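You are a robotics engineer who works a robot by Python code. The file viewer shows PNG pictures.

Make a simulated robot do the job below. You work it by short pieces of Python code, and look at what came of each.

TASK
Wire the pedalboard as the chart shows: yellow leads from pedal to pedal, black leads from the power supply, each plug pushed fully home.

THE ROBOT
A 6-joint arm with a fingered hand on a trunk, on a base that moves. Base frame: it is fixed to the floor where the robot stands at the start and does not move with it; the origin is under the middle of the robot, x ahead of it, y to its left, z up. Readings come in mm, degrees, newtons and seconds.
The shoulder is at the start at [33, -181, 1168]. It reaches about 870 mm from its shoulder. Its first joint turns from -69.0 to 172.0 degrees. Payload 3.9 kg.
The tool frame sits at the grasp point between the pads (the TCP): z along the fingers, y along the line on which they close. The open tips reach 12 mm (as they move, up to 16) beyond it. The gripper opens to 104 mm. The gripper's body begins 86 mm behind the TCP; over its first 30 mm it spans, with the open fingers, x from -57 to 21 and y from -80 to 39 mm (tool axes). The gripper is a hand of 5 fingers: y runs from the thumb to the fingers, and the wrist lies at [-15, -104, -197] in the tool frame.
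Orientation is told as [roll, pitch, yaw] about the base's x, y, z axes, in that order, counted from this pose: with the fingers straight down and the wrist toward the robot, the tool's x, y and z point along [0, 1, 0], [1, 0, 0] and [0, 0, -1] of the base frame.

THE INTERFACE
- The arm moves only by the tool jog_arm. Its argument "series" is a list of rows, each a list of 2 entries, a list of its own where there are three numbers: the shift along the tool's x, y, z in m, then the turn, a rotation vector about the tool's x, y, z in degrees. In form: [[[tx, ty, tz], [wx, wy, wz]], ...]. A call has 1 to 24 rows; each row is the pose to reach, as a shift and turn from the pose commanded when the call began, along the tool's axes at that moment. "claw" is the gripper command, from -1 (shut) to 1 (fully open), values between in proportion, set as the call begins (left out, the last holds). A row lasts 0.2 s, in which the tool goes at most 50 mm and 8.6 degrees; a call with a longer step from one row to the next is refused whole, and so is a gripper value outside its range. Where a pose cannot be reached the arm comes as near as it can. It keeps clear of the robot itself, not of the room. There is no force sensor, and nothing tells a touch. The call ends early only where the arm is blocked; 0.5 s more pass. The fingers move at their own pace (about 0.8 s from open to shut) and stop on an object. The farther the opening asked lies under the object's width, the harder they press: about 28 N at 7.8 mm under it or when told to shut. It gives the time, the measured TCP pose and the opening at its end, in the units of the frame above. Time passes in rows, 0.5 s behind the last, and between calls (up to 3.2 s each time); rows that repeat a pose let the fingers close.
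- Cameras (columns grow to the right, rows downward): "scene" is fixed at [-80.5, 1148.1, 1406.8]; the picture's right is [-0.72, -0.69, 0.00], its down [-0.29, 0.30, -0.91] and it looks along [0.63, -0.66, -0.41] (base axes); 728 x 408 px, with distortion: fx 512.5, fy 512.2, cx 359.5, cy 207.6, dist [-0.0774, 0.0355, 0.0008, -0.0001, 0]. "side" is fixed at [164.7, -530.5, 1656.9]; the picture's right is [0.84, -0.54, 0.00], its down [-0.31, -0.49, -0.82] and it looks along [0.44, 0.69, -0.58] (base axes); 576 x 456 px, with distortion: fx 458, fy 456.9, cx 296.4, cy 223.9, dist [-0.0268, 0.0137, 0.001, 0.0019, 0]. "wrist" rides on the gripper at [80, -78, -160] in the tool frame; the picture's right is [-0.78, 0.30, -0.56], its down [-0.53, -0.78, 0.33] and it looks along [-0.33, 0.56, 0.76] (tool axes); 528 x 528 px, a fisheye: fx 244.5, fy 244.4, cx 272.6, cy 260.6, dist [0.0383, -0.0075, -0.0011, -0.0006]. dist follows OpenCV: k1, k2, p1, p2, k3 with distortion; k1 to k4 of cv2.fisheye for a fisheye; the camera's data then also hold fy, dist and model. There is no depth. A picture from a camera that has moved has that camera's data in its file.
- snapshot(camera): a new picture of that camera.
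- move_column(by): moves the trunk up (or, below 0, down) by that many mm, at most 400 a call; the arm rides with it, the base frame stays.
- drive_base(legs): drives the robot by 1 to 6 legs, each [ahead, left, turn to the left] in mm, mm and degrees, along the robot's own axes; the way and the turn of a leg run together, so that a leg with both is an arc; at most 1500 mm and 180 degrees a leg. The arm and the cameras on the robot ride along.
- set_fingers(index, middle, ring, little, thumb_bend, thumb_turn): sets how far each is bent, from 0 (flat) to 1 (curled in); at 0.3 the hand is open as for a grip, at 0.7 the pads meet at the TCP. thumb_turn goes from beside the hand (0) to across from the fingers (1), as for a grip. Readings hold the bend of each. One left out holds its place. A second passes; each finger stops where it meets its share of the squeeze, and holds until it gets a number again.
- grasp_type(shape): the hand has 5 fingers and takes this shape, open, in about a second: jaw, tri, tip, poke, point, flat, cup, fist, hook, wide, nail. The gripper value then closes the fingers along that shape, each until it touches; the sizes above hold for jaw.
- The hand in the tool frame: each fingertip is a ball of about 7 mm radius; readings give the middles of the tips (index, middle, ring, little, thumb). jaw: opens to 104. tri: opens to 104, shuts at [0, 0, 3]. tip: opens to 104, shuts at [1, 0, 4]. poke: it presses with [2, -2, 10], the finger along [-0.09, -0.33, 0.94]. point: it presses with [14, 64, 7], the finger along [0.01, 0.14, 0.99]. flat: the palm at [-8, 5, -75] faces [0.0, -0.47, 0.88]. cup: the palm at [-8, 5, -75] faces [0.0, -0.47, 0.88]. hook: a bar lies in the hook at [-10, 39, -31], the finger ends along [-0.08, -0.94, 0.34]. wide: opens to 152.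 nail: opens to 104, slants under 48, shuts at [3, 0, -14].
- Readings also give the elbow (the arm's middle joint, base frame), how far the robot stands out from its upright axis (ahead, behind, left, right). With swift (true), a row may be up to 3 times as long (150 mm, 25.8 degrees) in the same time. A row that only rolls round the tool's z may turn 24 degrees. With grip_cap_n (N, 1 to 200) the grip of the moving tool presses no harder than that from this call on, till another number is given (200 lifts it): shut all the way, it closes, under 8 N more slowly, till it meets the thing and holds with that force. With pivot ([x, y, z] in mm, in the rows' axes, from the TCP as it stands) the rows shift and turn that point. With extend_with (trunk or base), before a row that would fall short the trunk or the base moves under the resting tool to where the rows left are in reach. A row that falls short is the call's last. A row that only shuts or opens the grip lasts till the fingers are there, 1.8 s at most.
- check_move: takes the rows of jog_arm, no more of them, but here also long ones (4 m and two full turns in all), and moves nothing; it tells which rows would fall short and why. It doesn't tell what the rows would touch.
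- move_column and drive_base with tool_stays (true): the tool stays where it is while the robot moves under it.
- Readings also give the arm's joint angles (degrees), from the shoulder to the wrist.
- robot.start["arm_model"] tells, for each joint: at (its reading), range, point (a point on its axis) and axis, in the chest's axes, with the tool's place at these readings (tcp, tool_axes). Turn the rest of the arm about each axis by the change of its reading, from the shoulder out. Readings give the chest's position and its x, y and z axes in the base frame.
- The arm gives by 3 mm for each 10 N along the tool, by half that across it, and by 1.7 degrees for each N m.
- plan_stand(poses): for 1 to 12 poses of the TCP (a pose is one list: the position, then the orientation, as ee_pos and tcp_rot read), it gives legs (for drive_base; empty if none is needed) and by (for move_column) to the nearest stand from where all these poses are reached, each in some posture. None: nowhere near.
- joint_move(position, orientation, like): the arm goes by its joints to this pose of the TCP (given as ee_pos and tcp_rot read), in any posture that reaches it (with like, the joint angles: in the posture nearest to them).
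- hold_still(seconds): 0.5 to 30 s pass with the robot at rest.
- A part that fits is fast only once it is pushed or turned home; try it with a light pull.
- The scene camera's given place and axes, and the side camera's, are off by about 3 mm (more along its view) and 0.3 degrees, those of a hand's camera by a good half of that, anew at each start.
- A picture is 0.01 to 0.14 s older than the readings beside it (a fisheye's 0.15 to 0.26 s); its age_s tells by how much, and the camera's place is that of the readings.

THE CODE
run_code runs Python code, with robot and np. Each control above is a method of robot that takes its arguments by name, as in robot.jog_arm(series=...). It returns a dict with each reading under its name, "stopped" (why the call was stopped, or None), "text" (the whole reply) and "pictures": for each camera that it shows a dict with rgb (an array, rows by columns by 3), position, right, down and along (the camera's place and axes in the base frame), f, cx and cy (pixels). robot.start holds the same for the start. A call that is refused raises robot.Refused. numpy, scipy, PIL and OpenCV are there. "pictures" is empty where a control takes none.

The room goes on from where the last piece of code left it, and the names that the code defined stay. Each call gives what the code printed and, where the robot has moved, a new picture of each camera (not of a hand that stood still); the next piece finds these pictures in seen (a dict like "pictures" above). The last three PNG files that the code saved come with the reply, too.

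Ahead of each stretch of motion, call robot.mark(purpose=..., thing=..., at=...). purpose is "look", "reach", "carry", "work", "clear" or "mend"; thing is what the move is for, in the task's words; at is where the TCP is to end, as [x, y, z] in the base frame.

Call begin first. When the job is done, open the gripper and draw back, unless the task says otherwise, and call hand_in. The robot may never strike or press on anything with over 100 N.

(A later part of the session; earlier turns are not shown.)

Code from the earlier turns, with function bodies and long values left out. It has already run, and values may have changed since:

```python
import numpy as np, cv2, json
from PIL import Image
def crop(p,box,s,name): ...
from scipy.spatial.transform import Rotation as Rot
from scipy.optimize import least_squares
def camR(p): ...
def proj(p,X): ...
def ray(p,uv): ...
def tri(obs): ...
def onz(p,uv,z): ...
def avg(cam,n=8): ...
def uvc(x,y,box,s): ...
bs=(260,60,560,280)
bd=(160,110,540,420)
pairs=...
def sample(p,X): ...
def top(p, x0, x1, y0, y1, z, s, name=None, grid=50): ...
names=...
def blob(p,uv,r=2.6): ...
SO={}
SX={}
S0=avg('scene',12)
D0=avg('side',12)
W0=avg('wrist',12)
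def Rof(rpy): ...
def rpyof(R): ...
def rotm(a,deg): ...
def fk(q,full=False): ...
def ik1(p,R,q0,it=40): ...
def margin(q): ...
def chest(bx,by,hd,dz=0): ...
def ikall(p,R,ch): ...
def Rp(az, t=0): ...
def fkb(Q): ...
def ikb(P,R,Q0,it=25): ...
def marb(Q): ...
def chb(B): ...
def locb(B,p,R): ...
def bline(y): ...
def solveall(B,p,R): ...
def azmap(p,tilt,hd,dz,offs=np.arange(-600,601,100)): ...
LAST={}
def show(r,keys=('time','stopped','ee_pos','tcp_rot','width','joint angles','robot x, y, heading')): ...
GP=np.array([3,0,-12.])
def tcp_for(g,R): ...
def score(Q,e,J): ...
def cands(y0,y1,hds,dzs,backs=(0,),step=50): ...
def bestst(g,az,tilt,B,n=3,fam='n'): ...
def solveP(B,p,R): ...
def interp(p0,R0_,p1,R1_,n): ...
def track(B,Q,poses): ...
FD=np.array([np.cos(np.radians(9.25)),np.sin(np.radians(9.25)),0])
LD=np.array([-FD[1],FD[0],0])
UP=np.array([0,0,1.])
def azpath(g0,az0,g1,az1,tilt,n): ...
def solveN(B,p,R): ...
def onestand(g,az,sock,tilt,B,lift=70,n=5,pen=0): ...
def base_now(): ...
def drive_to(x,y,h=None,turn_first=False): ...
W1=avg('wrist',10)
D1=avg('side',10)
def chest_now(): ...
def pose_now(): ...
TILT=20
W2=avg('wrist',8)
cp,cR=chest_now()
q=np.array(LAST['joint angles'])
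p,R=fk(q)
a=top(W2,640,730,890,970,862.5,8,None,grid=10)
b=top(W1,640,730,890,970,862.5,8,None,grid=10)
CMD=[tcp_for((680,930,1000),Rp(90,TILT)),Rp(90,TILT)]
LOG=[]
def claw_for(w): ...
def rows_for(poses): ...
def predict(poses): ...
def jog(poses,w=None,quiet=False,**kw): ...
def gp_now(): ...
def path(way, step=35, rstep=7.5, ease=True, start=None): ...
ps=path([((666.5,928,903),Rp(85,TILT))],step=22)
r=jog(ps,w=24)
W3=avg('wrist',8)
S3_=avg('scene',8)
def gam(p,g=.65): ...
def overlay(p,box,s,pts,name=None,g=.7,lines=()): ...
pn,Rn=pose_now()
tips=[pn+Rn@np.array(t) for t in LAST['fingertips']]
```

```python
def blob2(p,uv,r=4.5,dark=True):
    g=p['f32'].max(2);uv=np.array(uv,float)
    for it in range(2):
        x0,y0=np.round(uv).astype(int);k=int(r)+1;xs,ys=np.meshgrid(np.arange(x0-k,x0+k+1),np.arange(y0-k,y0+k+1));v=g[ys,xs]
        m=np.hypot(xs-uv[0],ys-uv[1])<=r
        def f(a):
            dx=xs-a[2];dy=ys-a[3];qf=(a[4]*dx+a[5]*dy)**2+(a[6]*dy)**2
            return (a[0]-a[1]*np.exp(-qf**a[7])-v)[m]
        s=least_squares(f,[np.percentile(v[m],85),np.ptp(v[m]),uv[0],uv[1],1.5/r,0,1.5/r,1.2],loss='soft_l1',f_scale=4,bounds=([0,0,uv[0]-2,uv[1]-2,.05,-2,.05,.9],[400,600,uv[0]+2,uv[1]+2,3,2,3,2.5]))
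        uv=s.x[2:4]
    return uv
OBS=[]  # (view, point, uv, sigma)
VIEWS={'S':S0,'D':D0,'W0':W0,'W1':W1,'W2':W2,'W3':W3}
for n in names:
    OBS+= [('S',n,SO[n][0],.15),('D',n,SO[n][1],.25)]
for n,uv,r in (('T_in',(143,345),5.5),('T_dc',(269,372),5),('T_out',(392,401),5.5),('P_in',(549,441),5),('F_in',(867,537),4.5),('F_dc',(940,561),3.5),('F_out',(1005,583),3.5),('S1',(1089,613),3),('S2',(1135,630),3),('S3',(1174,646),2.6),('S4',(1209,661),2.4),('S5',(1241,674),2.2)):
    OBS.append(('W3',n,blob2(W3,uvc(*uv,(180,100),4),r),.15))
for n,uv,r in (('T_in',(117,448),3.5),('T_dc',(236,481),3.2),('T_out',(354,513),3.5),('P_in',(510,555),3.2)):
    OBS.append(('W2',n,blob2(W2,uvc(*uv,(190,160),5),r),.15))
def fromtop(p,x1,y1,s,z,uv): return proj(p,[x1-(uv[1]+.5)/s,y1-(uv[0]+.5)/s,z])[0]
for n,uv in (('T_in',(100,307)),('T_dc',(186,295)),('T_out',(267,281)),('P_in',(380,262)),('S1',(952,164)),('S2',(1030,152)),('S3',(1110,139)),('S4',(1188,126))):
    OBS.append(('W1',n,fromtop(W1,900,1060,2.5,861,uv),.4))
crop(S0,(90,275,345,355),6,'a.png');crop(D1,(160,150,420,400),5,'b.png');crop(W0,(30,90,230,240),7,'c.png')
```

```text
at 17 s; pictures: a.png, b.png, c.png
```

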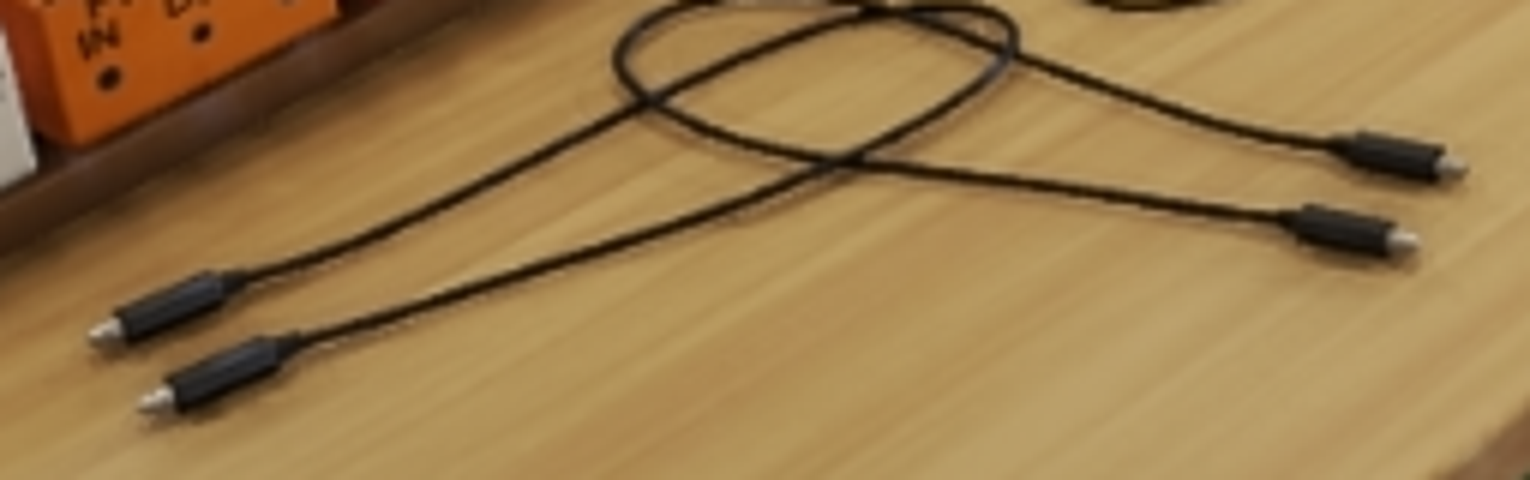

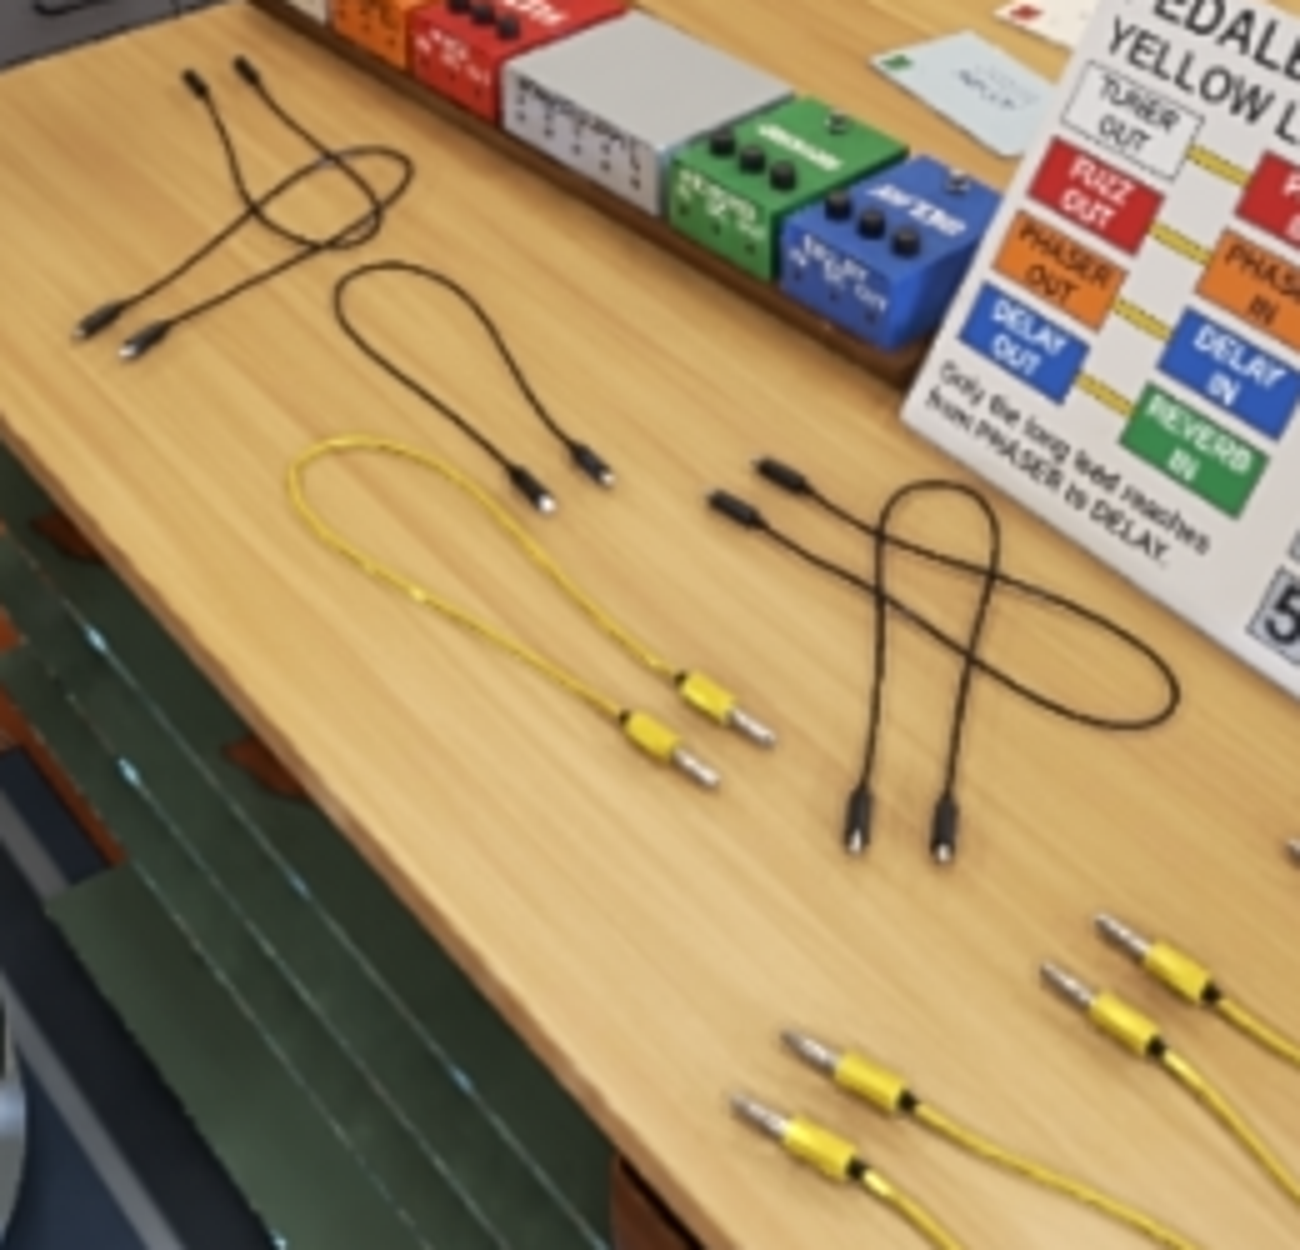

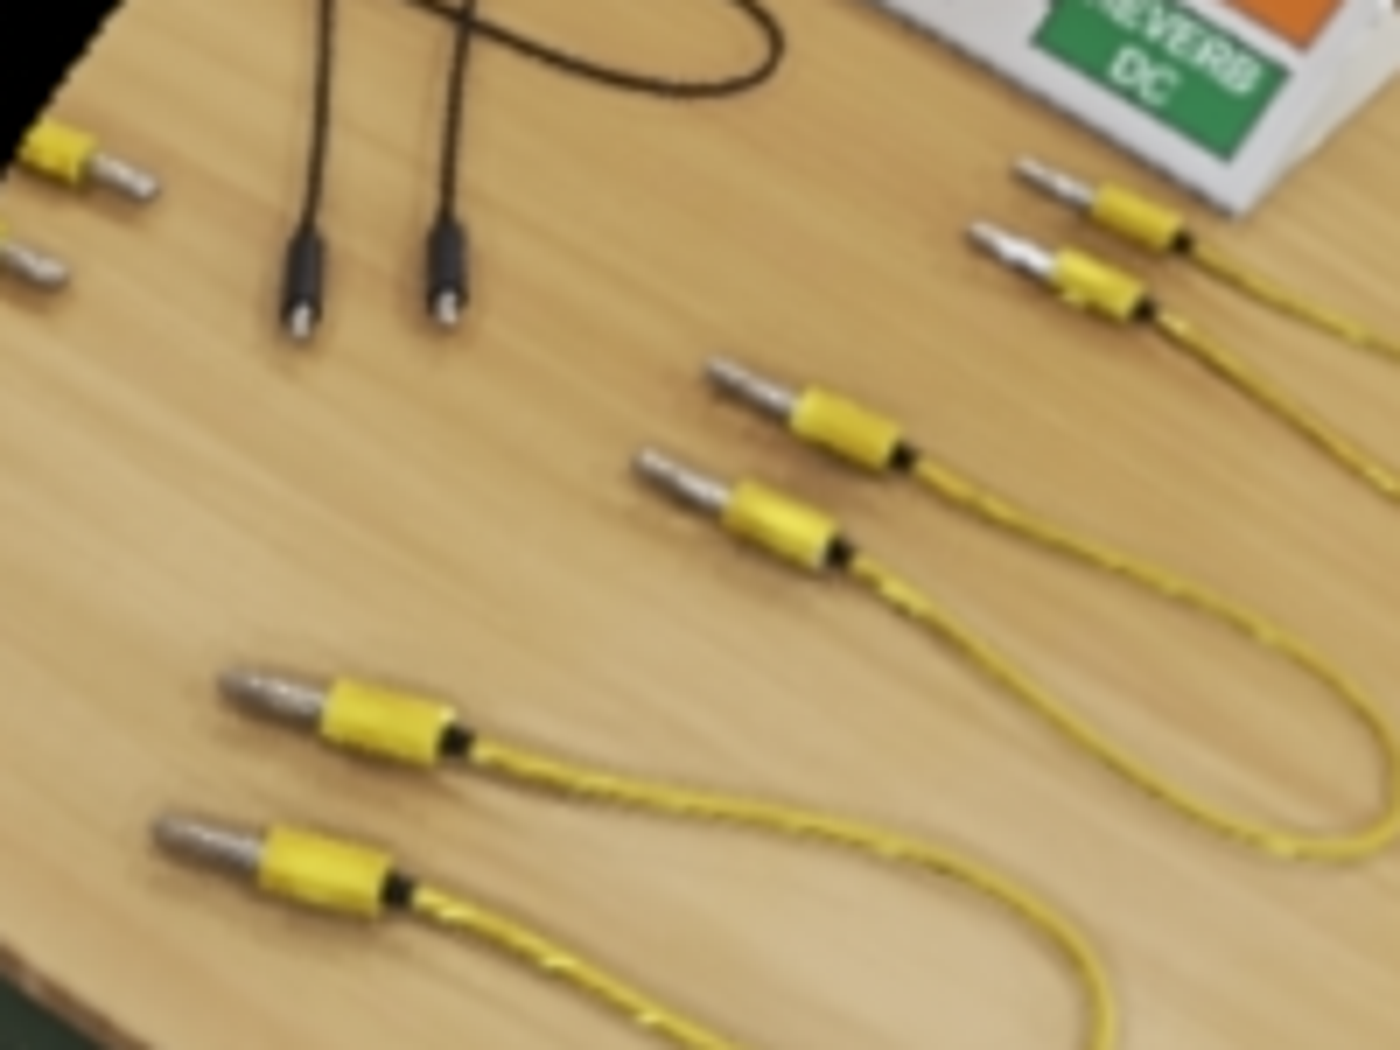

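```python
def add(v,n,uv,box,s,sig): OBS.append((v,n,uvc(*uv,box,s),sig))
for n,uv in (('bA1',(172,304)),('bA2',(224,371)),('bB1',(1345,231)),('bB2',(1394,157))): add('S',n,uv,(90,275),6,.3)
for n,uv in (('bA1',(247,70)),('bA2',(195,83)),('bB1',(99,319)),('bB2',(148,338)),('bC1',(592,463)),('bC2',(530,487)),('bD1',(782,474)),('bD2',(734,507)),('bE1',(944,822)),('bE2',(857,816)),('yL1',(707,698)),('yL2',(652,737)),('y2a',(1178,971)),('y2b',(1123,1021)),('y3a',(871,1079)),('y3b',(821,1145))): add('D',n,uv,(160,150),5,.35)
for n,uv in (('bE1',(447,267)),('bE2',(302,277)),('y1a',(1135,218)),('y1b',(1098,286)),('y2a',(846,428)),('y2b',(781,525)),('y3a',(385,722)),('y3b',(324,871)),('chartBR',(1237,214))): add('W0',n,uv,(30,90),7,.35)
for n,uv in (('bC1',(380,670)),('bC2',(431,690)),('bD1',(363,592)),('bD2',(416,605)),('bE1',(716,516)),('bE2',(728,539)),('yL1',(659,588)),('yL2',(716,601)),('y1a',(627,413)),('y1b',(674,421)),('y2a',(780,459)),('y2b',(829,469)),('y3a',(936,520)),('y3b',(994,528))): add('S',n,uv,bs,4,.5)
for n,uv in (('y1a',(991,730)),('y1b',(962,764))): add('D',n,uv,bd,3.5,.4)
for n in ('chartTL','chartTR','chartBL','chartBR'): add('S',n,pairs[n][0],bs,4,.4);add('D',n,pairs[n][1],bd,3.5,.4)
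for n,uv in (('bA1',(281,412)),('bA2',(199,436)),('bB1',(80,1124)),('bB2',(152,1168))): add('W1',n,uv,(150,260),5,.4)
OBS.append(('W2','bA1',fromtop(W2,730,970,8,862.5,(344,189)),.3));add('W3','bA2',(307,762),(220,210),7,.5)
def corr(p,x):
    q=dict(p);dR=Rot.from_rotvec(x[3:],degrees=True).as_matrix();M=camR(p)@dR.T
    q['position']=p['position']+x[:3];q['right'],q['down'],q['along']=M;return q
def corrw(p,m,x=np.zeros(6)):
    M=camR(p);return corr(p,np.r_[M.T@m[:3],M.T@m[3:]]+x)
def sockmodel(b):
    c=b[:3];L=np.array([-np.sin(np.radians(b[3])),np.cos(np.radians(b[3])),0]);out={}
    ped,pp,sp,gap=b[4:8]
    for k,o in (('T',gap+2*pp),('P',gap+pp),('F',gap),('R',-gap),('D',-gap-pp)):
        for s_,d in (('_in',ped),('_dc',0),('_out',-ped)): out[k+s_]=c+L*(o+d)
    for i in range(5): out['S%d'%(i+1)]=c+L*(2-i)*sp
    return out
def BA(verbose=True):
    global CS,CD,MW,BOARD,PTS,VC
    vs=[v for v in VIEWS if v[0]=='W'];pn_=sorted({o[1] for o in OBS if o[1] not in names})
    X0=[tri([(VIEWS[o[0]],o[2]) for o in OBS if o[1]==n])[0] for n in pn_]
    x0=np.r_[np.zeros(18+6*len(vs)),[821,635,896.5,9.25,31.5,104.5,30,138.5],863,np.ravel(X0)];k=18+6*len(vs)
    def un(x):
        C={'S':corr(VIEWS['S'],x[:6]),'D':corr(VIEWS['D'],x[6:12])}
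        for i,v in enumerate(vs): C[v]=corrw(VIEWS[v],x[12:18],x[18+6*i:24+6*i])
        P=sockmodel(x[k:k+8]);P.update({n:x[k+9+3*i:k+12+3*i] for i,n in enumerate(pn_)});return C,P
    byv={v:[o for o in OBS if o[0]==v] for v in VIEWS}
    def f(x):
        C,P=un(x);r=[((proj(C[v],[P[o[1]] for o in oo])-[o[2] for o in oo])/np.array([[o[3]] for o in oo])).ravel() for v,oo in byv.items() if oo]
        r+=[x[:12]/np.array([3,3,3,.3,.3,.3]*2),x[12:18]/np.array([1.5,1.5,1.5,.17,.17,.17]),x[18:k]/np.array([.7,.7,.7,.15,.15,.15]*len(vs))]
        r.append([(P[n][2]-x[k+8]-(1.5 if n[0]=='y' else 0))/.5 for n in pn_ if n[0] in 'by'])
        return np.concatenate(r)
    s=least_squares(f,x0,loss='soft_l1',f_scale=2);x=s.x;VC,PTS=un(x);CS,CD,MW,BOARD=x[:6],x[6:12],x[12:18],x[k:k+8]
    sd_=np.sqrt(np.diag(np.linalg.inv(s.jac.T@s.jac)))
    if verbose:
        print('S',CS,'D',CD,'\nW',MW,sd_[12:18]);print(x[18:k].reshape(-1,6));print('board',BOARD,sd_[k:k+8],'plug z',x[k+8],sd_[k+8])
        for v,oo in byv.items():
            e=proj(VC[v],[PTS[o[1]] for o in oo])-[o[2] for o in oo];print(v,e.std(0),[(o[1],d.round(1)) for o,d in zip(oo,e) if np.abs(d).max()>3*o[3]])
BA();print({k:v.round(1) for k,v in PTS.items() if k not in names})
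```

```text
S [ 1.58 -1.54  0.62 -0.12  0.07  0.05] D [-1.68  1.33  0.04  0.26 -0.01 -0.07] 
W [-0.87  3.28 -0.23 -0.13  0.13 -0.06] [1.17 1.45 1.33 0.12 0.1  0.09]
[[ 0.09 -0.13  0.25  0.02 -0.1  -0.05]
 [ 0.2  -0.5  -0.12 -0.08 -0.01 -0.16]
 [-0.05 -0.17  0.07 -0.07  0.    0.05]
 [-0.23  0.94 -0.24 -0.01  0.03  0.13]]
board [817.9  636.47 901.82   9.33  31.03 104.11  30.05 138.24] [1.53 1.29 1.63 0.07 0.07 0.17 0.1  0.22] plug z 867.3185762613502 1.5724651392375173
S [0.15 0.16] []
D [0.24 0.16] []
W0 [0.23 0.16] []
W1 [0.22 0.29] []
W2 [0.08 0.03] []
W3 [0.06 0.2 ] []
{'bA1': array([700.8, 925.4, 867.5]), 'bA2': array([660.6, 927.1, 867.5]), 'bB1': array([489.7, 665.8, 867.1]), 'bB2': array([507.1, 630.3, 867. ]), 'bC1': array([673.3, 373.1, 867.1]), 'bC2': array([632.9, 372.5, 867.2]), 'bD1': array([757. , 304.2, 867.5]), 'bD2': array([718.5, 294.8, 867.4]), 'bE1': array([669.8,  42.6, 867.4]), 'bE2': array([639.3,  69.5, 867.3]), 'chartBL': array([849.2, 315.7, 863.1]), 'chartBR': array([ 885.4, -105.7,  864.8]), 'chartTL': array([ 997.7,  326.9, 1127.4]), 'chartTR': array([1035.8,  -90.6, 1126.2]), 'y1a': array([845.7, -84.9, 868.6]), 'y1b': array([807.5, -96. , 868.6]), 'y2a': array([700.9, -81.9, 868.8]), 'y2b': array([662.4, -90.3, 868.7]), 'y3a': array([553.9, -56. , 868.8]), 'y3b': array([517.3, -71.2, 868.8]), 'yL1': array([621.4, 172.6, 869.1]), 'yL2': array([583.7, 163.8, 869.1])}
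at 17 s; pictures: none, as the robot has not moved
```

```python
HE=[(np.array(robot.start['ee_pos']),Rof(robot.start['tcp_rot']),W0),(np.array([633.1,968.0,1235.4]),Rof([-0.1,-0.1,45.3]),W1),(np.array([679.4,931.1,988.6]),Rof([20.1,.1,.2]),W2),(pn,Rn,W3)]
for a,b,w in HE: print(b.T@(w['position']-a),np.round(camR(w)@b,3).ravel().tolist())
def orth(M): u,_,v=np.linalg.svd(M);return u@v
CAMT=np.array([80,-78,-160.]);CAMR=orth(np.mean([camR(w)@b for a,b,w in HE],0));print(np.round(CAMR,4).tolist())
def wcam(p,R,base=None):
    q=dict(W3 if base is None else base);q['position']=p+R@CAMT;q['right'],q['down'],q['along']=CAMR@R.T;return q
ft=np.array(LAST['fingertips'])
def circ(c,r,cam):
    d=c-cam['position'];d/=np.linalg.norm(d);a=np.cross(d,[0,0,1.]);a/=np.linalg.norm(a);b=np.cross(d,a);t=np.linspace(0,2*np.pi,40)[:,None]
    return c+r*(a*np.cos(t)+b*np.sin(t))
wt=wcam(np.zeros(3),np.eye(3),W3)
a=overlay(wt,(240,245,310,355),10,ft[[0,4]],None,lines=[circ(ft[0],7,wt),circ(ft[4],8,wt)])
sc_=corr(S3_,CS);b=overlay(sc_,(100,290,150,345),20,tips,None,lines=[circ(tips[0],7,sc_),circ(tips[4],8,sc_)])
Image.fromarray(np.hstack([a,b])).save('a.png')
```

```text
[  79.74  -76.6  -158.81] [-0.778, 0.294, -0.555, -0.533, -0.777, 0.335, -0.333, 0.556, 0.761]
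[  79.05  -78.22 -160.37] [-0.776, 0.296, -0.557, -0.535, -0.776, 0.333, -0.334, 0.557, 0.761]
[  80.74  -76.04 -159.33] [-0.775, 0.296, -0.559, -0.537, -0.775, 0.333, -0.334, 0.558, 0.759]
[  79.57  -77.61 -160.58] [-0.776, 0.296, -0.556, -0.535, -0.777, 0.333, -0.334, 0.556, 0.761]
[[-0.7762, 0.2956, -0.5569], [-0.5349, -0.7763, 0.3335], [-0.3337, 0.5567, 0.7607]]
at 17 s; pictures: a.png
```

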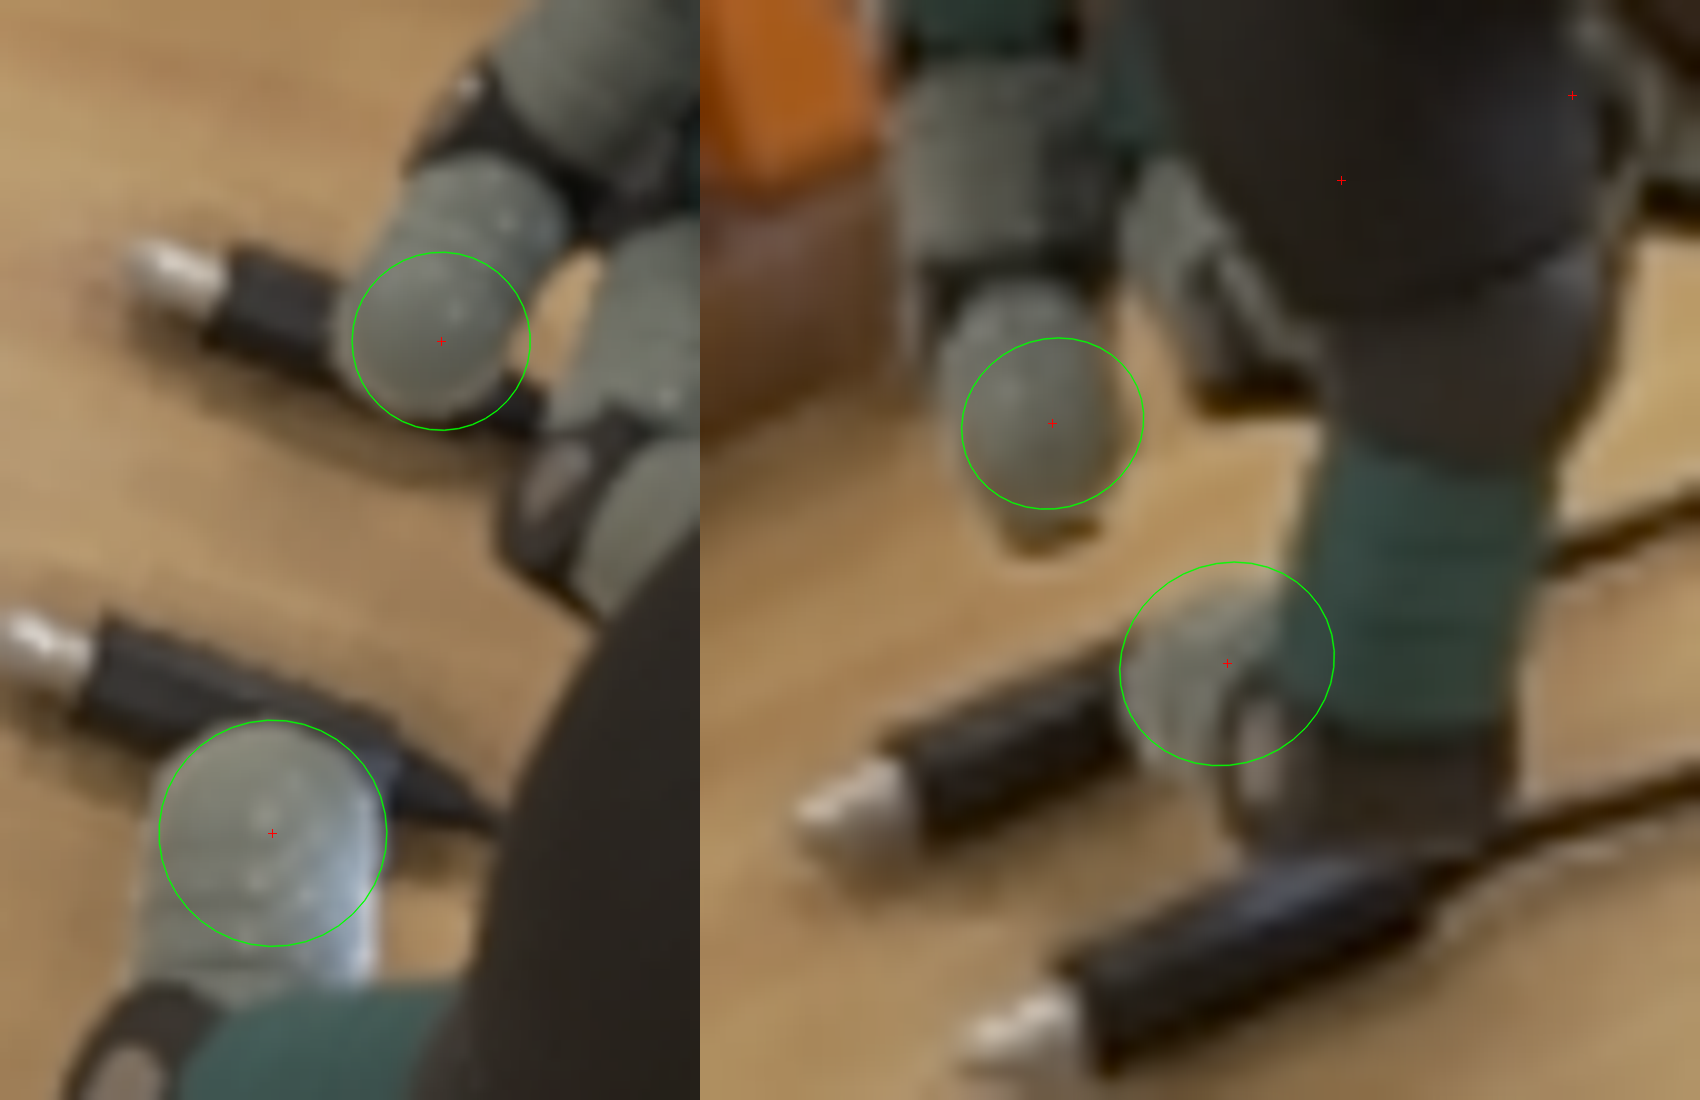

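```python
def meanpose(a,b,w):
    R2=orth(camR(w).T@CAMR);R=orth(b+R2);return (a+(w['position']-R@CAMT))/2,R
TP={v:meanpose(*h) for v,h in zip(('W0','W1','W2','W3'),HE)}
TOBS=[('W3',ft[0],uvc(425,328,(240,245),10),.8),('W3',ft[4],uvc(268,838,(240,245),10),.8)]   # tool points seen in the wrist camera
XOBS=[('S','W3',ft[0],uvc(1030-700,432,(100,290),20),.5),('S','W3',ft[4],uvc(1222-700,685,(100,290),20),.7)]
def toolcam(m):
    return corrw(wcam(np.zeros(3),np.eye(3)),m)
def place(tc,p,R,base=None):
    q=dict(tc if base is None else base);q['position']=p+R@tc['position'];q['right'],q['down'],q['along']=camR(tc)@R.T;return q
def BA(verbose=True):
    global CS,CD,MW,BOARD,PTS,VC,TCAM,TPC,PLZ,SK,FD,LD,AZ
    vs=[v for v in VIEWS if v[0]=='W'];pn_=sorted({o[1] for o in OBS if o[1] not in names})
    X0=[PTS[n] if n in PTS else tri([(VIEWS[o[0]],o[2]) for o in OBS if o[1]==n])[0] for n in pn_]
    x0=np.r_[np.zeros(18+6*len(vs)),BOARD[:4],866,np.ravel(X0)];k=18+6*len(vs)
    def un(x):
        C={'S':corr(VIEWS['S'],x[:6]),'D':corr(VIEWS['D'],x[6:12])};tc=toolcam(x[12:18]);T={}
        for i,v in enumerate(vs):
            d=x[18+6*i:24+6*i];T[v]=(TP[v][0]+d[:3],Rot.from_rotvec(d[3:],degrees=True).as_matrix()@TP[v][1]);C[v]=place(tc,*T[v],VIEWS[v])
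        P=sockmodel(np.r_[x[k:k+4],31,104,30,138]);P.update({n:x[k+5+3*i:k+8+3*i] for i,n in enumerate(pn_)});return C,P,tc,T
    byv={v:[o for o in OBS if o[0]==v] for v in VIEWS}
    def f(x):
        C,P,tc,T=un(x);r=[((proj(C[v],[P[o[1]] for o in oo])-[o[2] for o in oo])/np.array([[o[3]] for o in oo])).ravel() for v,oo in byv.items() if oo]
        r+=[x[:12]/np.array([3,3,3,.3,.3,.3]*2),x[12:18]/np.array([1.5,1.5,1.5,.17,.17,.17]),x[18:k]/np.array([.6,.6,.6,.14,.14,.14]*len(vs))]
        r.append([(P[n][2]-x[k+4]-(1.5 if n[0]=='y' else 0))/.5 for n in pn_ if n[0] in 'by'])
        r+=[(proj(tc,X)[0]-uv)/s for v,X,uv,s in TOBS]+[(proj(C[c],T[v][0]+T[v][1]@X)[0]-uv)/s for c,v,X,uv,s in XOBS]
        return np.concatenate(r)
    s=least_squares(f,x0,loss='soft_l1',f_scale=2);x=s.x;VC,PTS,TCAM,TPC=un(x);CS,CD,MW,BOARD,PLZ=x[:6],x[6:12],x[12:18],np.r_[x[k:k+4],31,104,30,138],x[k+4]
    SK=sockmodel(BOARD);AZ=BOARD[3];FD=np.array([np.cos(np.radians(AZ)),np.sin(np.radians(AZ)),0]);LD=np.array([-FD[1],FD[0],0]);SX.update(SK)
    sd_=np.sqrt(np.diag(np.linalg.inv(s.jac.T@s.jac)))
    if verbose:
        print('S',CS,'D',CD,'\nW',MW,sd_[12:18]);print(x[18:k].reshape(-1,6));print('board',BOARD,sd_[k:k+4],'plug z',PLZ,sd_[k+4])
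        for v,oo in byv.items():
            e=proj(VC[v],[PTS[o[1]] for o in oo])-[o[2] for o in oo];print(v,e.std(0),[(o[1],d.round(1)) for o,d in zip(oo,e) if np.abs(d).max()>3*o[3]])
        print([proj(TCAM,X)[0]-uv for v,X,uv,s in TOBS],[proj(VC[c],TPC[v][0]+TPC[v][1]@X)[0]-uv for c,v,X,uv,s in XOBS])
BA();print(PTS['bA1'],PTS['bA2'])
def totool(v,X): return TPC[v][1].T@(X-TPC[v][0])
for nm,a,b in (('thumb IP hub',(225,1015),(562,757)),('index DIP hub',(465,315),(235,290)),('index PIP',(590,150),(190,60))):
    X,e=tri([(VC['W3'],uvc(*a,(220,210),7)),(VC['S'],uvc(*b,(100,290),20))]);print(nm,totool('W3',X),e)
```

```text
S [ 2.82 -2.46  0.03 -0.08  0.01  0.08] D [-1.01  2.67 -0.33  0.25 -0.05 -0.09] 
W [ 0.3   0.99  1.13 -0.21  0.1  -0.07] [0.5  0.62 1.1  0.12 0.1  0.08]
[[ 0.07  0.19  0.27  0.12 -0.08  0.  ]
 [ 0.33 -1.86 -0.24 -0.19 -0.04 -0.18]
 [ 0.33 -0.05  0.16 -0.04 -0.04  0.07]
 [-1.    1.26 -0.18 -0.03  0.04  0.08]]
board [819.28 636.76 902.18   9.3   31.   104.    30.   138.  ] [0.94 0.69 1.01 0.06] plug z 867.4245485197586 1.0304967420040825
S [0.15 0.17] []
D [0.23 0.15] []
W0 [0.23 0.15] []
W1 [0.28 0.33] []
W2 [0.07 0.04] []
W3 [0.08 0.16] []
[array([ 0.81, -0.76]), array([-0.52, -2.36])] [array([1.11, 0.58]), array([ 0.28, -0.04])]
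[702.42 925.32 867.67] [662.33 927.02 867.68]
thumb IP hub [  8.64 -46.85 -21.63] [array([-0.08, -0.07]), array([ 0.07, -0.  ])]
index DIP hub [  8.74  33.77 -22.15] [array([0.72, 0.45]), array([-0.39,  0.12])]
index PIP [  6.44  55.8  -32.79] [array([0.11, 0.03]), array([-0.03,  0.04])]
at 17 s; pictures: none, as the robot has not moved
```

```python
robot.mark(purpose='reach',thing='black lead plug',at=[662,925,892])
r=robot.grasp_type(shape='tip');show(r,('ee_pos','width','fingertips'))
GP=np.array([1,0,6.])
ps=path([((662.3,925,890),Rp(85,TILT))],step=4);ps=ps+[ps[-1]]*max(0,4-len(ps));print(len(ps),gp_now())
r=jog(ps,w=22);print(r['fingertips'],r['bend'])
W4=avg('wrist',8);S4_=avg('scene',8);ft=np.array(LAST['fingertips']);pn,Rn=pose_now();tips=[pn+Rn@t for t in ft]
wt=place(TCAM,np.zeros(3),np.eye(3),W4)
a=overlay(wt,(220,215,350,355),7,ft[[0,4]],None,lines=[circ(ft[0],7,wt),circ(ft[4],8,wt)])
sc_=corr(S4_,CS);b=overlay(sc_,(95,280,165,350),14,tips,None,lines=[circ(tips[0],7,sc_),circ(tips[4],8,sc_)])
Image.fromarray(np.hstack([a,b])).save('a.png')
```

```text
{'ee_pos': [666.9, 929.9, 891.4], 'width': 92.6, 'fingertips': [[-0.5, 58.3, 2.1], [-8.4, -4.2, -47.5], [-25.2, -7.0, -55.2], [-35.5, -8.7, -61.2], [1.7, -57.8, 1.6]]}
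4 [666.87 932.26 885.4 ]
t 19.5 stopped None pos [662.1 921.3 896.9] err(F,L,U) [-0.06 -0.72  1.6 ] rot [-0.41 -0.07  0.2 ] w 30.3 q [-1.6, 19.7, 0.0, 101.4, -1.4, -63.3, 63.5]
[[0.0, 21.4, 4.2], [-8.4, -4.2, -47.5], [-25.2, -7.0, -55.2], [-35.5, -8.7, -61.2], [-0.1, -23.6, 2.7]] [0.58, 0.93, 0.95, 0.96, 0.53, 1.0]
at 20 s; pictures: scene, wrist, side, a.png
```

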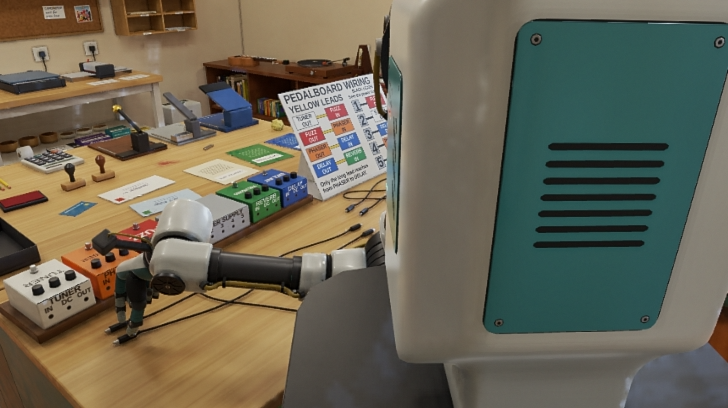

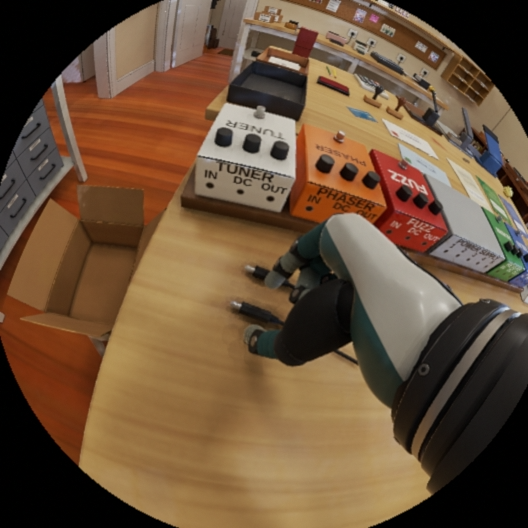

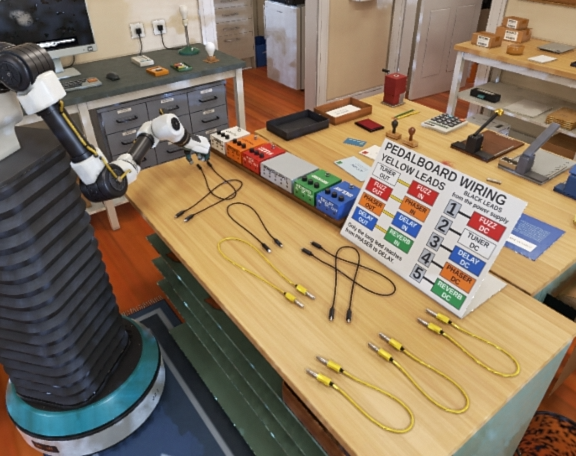

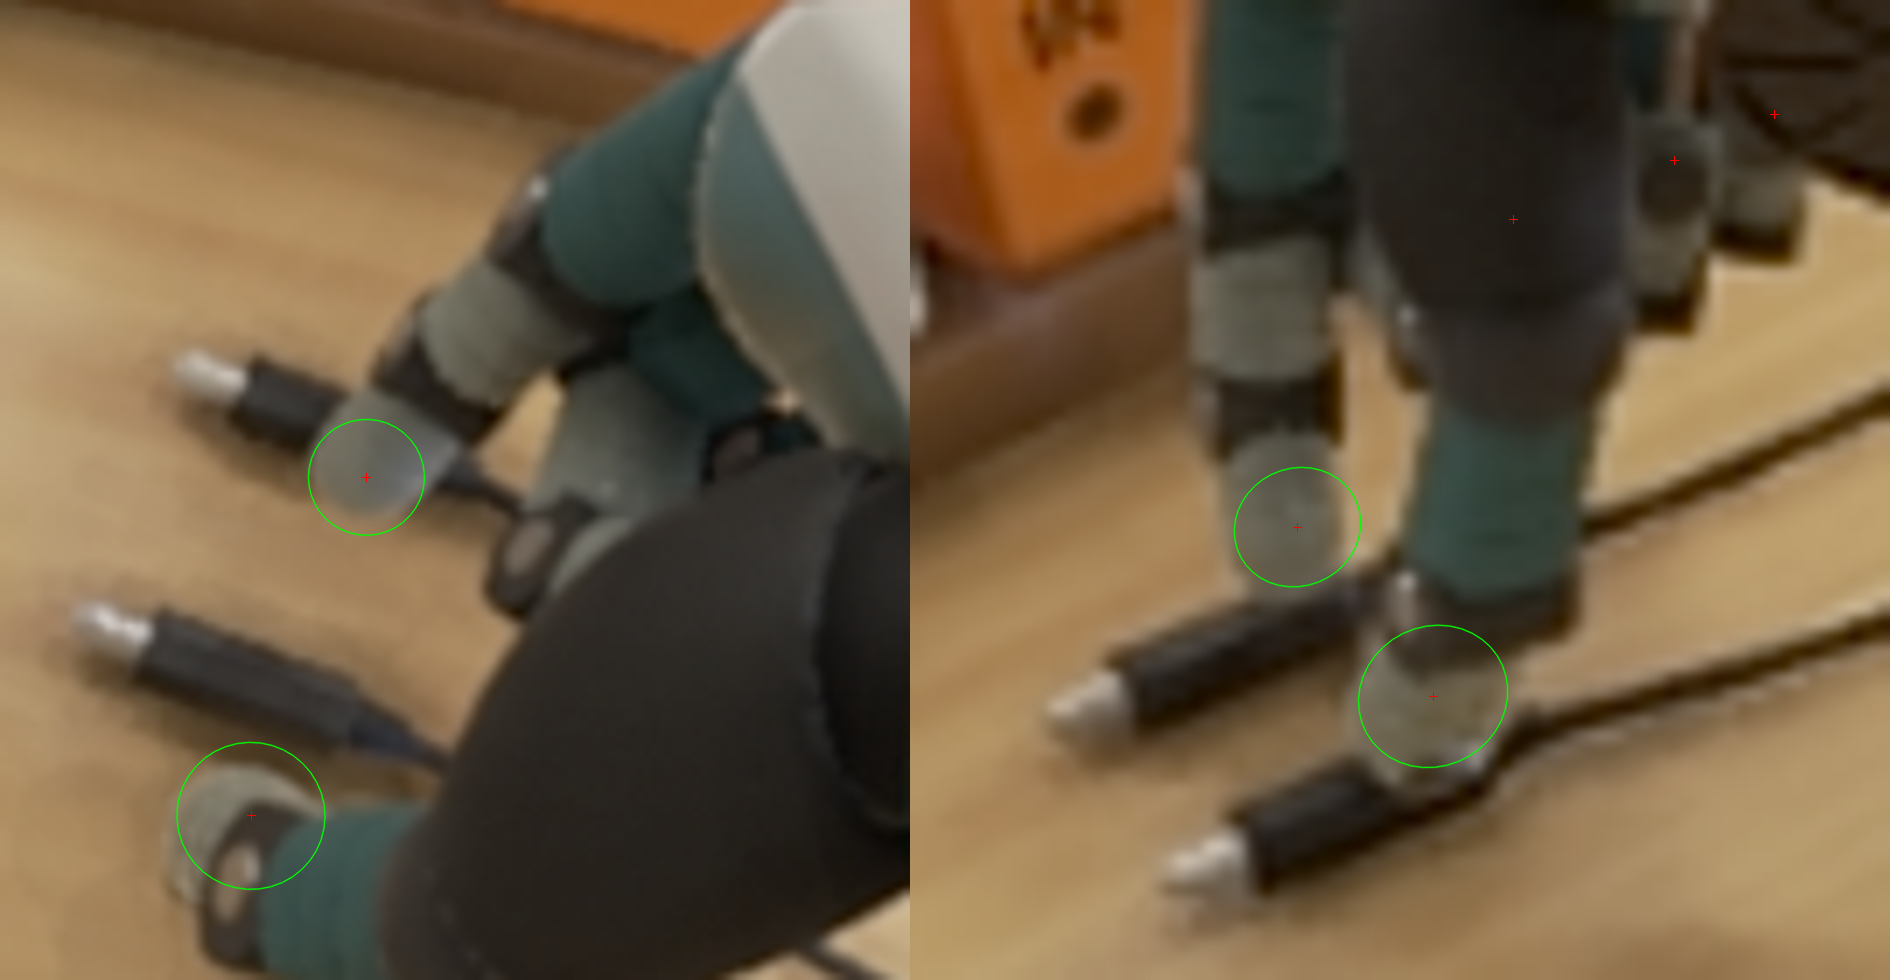

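```python
r=robot.snapshot(camera='wrist');print(r['text'],r.keys())
def addview(v,w,pose=None):
    a,b=pose_now() if pose is None else pose
    VIEWS[v]=w;TP[v]=meanpose(a,b,w)
def addsock(v,lst,cam=None):
    w=VIEWS[v];cam=place(TCAM,*TP[v],w) if cam is None else cam
    for n in lst:
        d=np.linalg.norm(SK[n]-cam['position']);rr=(7.5 if n[0]!='S' and not n.endswith('dc') else 6.5)*244/d*.8
        u0=proj(cam,SK[n])[0];u=blob2(w,u0,max(rr,2.3));OBS.append((v,n,u,.15));print(n,(u-u0).round(2),end=' ')
    print()
addview('W4',W4);addsock('W4',['T_in','T_dc','T_out','P_in','F_in','F_dc','F_out','S1','S2','S3','S4','S5'])
add('W4','bA2',(251,682),(220,215),7,.3)
BA();print(PTS['bA2'])
for nm,a,b in (('thumb IP hub',(238,880),(498,595)),('index DIP hub',(400,345),(293,415)),('index PIP',(520,210),(280,205))):
    X,e=tri([(VC['W4'],uvc(*a,(220,215),7)),(VC['S'],uvc(*b,(95,280),14))]);print(nm,totool('W4',X),e)
top(VC['W4'],640,720,895,965,PLZ,12,'a.png',grid=10)
```

```text
taken dict_keys(['stopped', 'text', 'taken', 'pictures'])
T_in [2.  0.2] T_dc [1.95 0.23] T_out [1.82 0.22] P_in [1.61 0.26] F_in [1.1  0.26] F_dc [1.04 0.15] F_out [0.95 0.28] S1 [0.8  0.22] S2 [0.74 0.17] S3 [0.7  0.19] S4 [0.63 0.23] S5 [0.56 0.19] 
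S [ 3.19 -2.78  0.03 -0.08  0.01  0.06] D [-1.16  2.54 -0.5   0.25 -0.05 -0.11] 
W [ 0.26  1.1   1.02 -0.2   0.11 -0.07] [0.47 0.63 1.1  0.12 0.08 0.08]
[[ 0.07  0.09  0.24  0.09 -0.07 -0.02]
 [ 0.43 -2.28 -0.28 -0.19 -0.06 -0.19]
 [ 0.53 -0.48  0.17 -0.07 -0.06  0.03]
 [-0.68  0.71 -0.21 -0.03  0.05  0.07]
 [-0.47  1.11  0.1   0.07 -0.02  0.08]]
board [819.37 636.17 902.17   9.29  31.   104.    30.   138.  ] [0.9  0.62 0.98 0.06] plug z 867.417547235515 1.0071230276169885
S [0.15 0.17] []
D [0.23 0.16] []
W0 [0.23 0.15] []
W1 [0.31 0.33] []
W2 [0.07 0.04] []
W3 [0.05 0.32] []
W4 [0.06 0.07] []
[array([ 0.83, -0.89]), array([-0.49, -2.54])] [array([1.08, 0.57]), array([ 0.25, -0.06])]
[663.16 926.31 867.57]
thumb IP hub [  9.57 -37.44 -19.68] [array([0.24, 0.11]), array([-0.08,  0.05])]
index DIP hub [ 7.36 31.99 -7.36] [array([-0.13, -0.13]), array([0.13, 0.  ])]
index PIP [ 10.9   37.84 -32.16] [array([0.11, 0.04]), array([-0.02,  0.03])]
at 20 s; pictures: a.png
```

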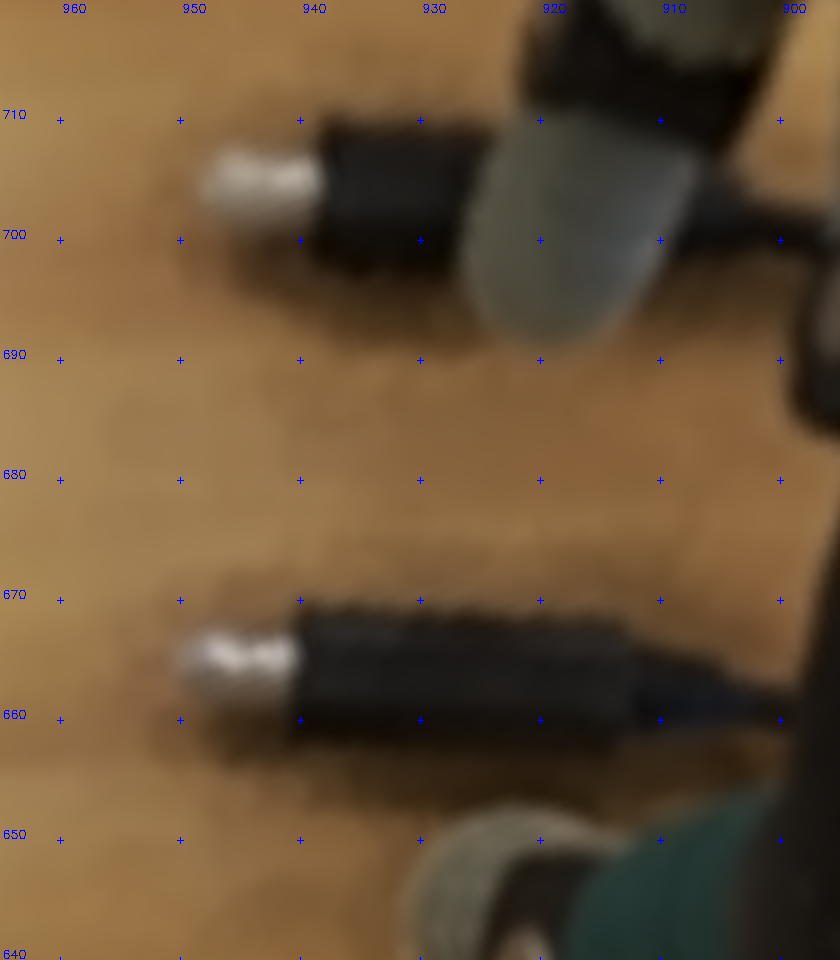

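```python
TILT=25
off=TPC['W4'][0]-CMD[0];print('visual minus commanded',off)
az=85.5;f=Rp(az)[:,0];g=np.array([663.3,926.5,PLZ+.8])-2*f-off
ps=path([(g+UP*12,Rp(az,TILT)),(g,Rp(az,TILT))],step=6,rstep=3);print(len(ps))
robot.mark(purpose='reach',thing='black lead plug',at=[float(v) for v in ps[-1][0]])
r=jog(ps,w=18);print(r['fingertips'],r['bend'])
def look(name='a.png',sbox=None,wbox=(220,235,330,355),n=6):
    global Wl,Sl
    Wl=avg('wrist',n);Sl=corr(avg('scene',n),CS);ft=np.array(LAST['fingertips']);wt=place(TCAM,np.zeros(3),np.eye(3),Wl)
    a=overlay(wt,wbox,960//(wbox[3]-wbox[1]),[GP],None)
    if sbox is None:
        u=proj(Sl,gp_now())[0].round().astype(int);sbox=(u[0]-30,u[1]-35,u[0]+30,u[1]+25)
    b=overlay(Sl,sbox,960//(sbox[3]-sbox[1]),[gp_now()],None)
    h=min(len(a),len(b));Image.fromarray(np.hstack([a[:h],b[:h]])).save(name)
look()
```

```text
visual minus commanded [0.31 0.58 0.95]
5
t 21.0 stopped None pos [662.2 921.1 873.3] err(F,L,U) [-0.26  0.65  1.02] rot [ 0.29 -0.12 -0.3 ] w 17.9 q [-4.3, 20.7, 0.0, 98.0, 1.0, -53.3, 66.9]
[[0.9, 15.8, 4.4], [-8.4, -4.2, -47.5], [-25.2, -7.0, -55.2], [-35.5, -8.7, -61.2], [0.1, -17.0, 2.8]] [0.63, 0.93, 0.95, 0.96, 0.63, 1.0]
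at 21 s; pictures: scene, wrist, side, a.png
```

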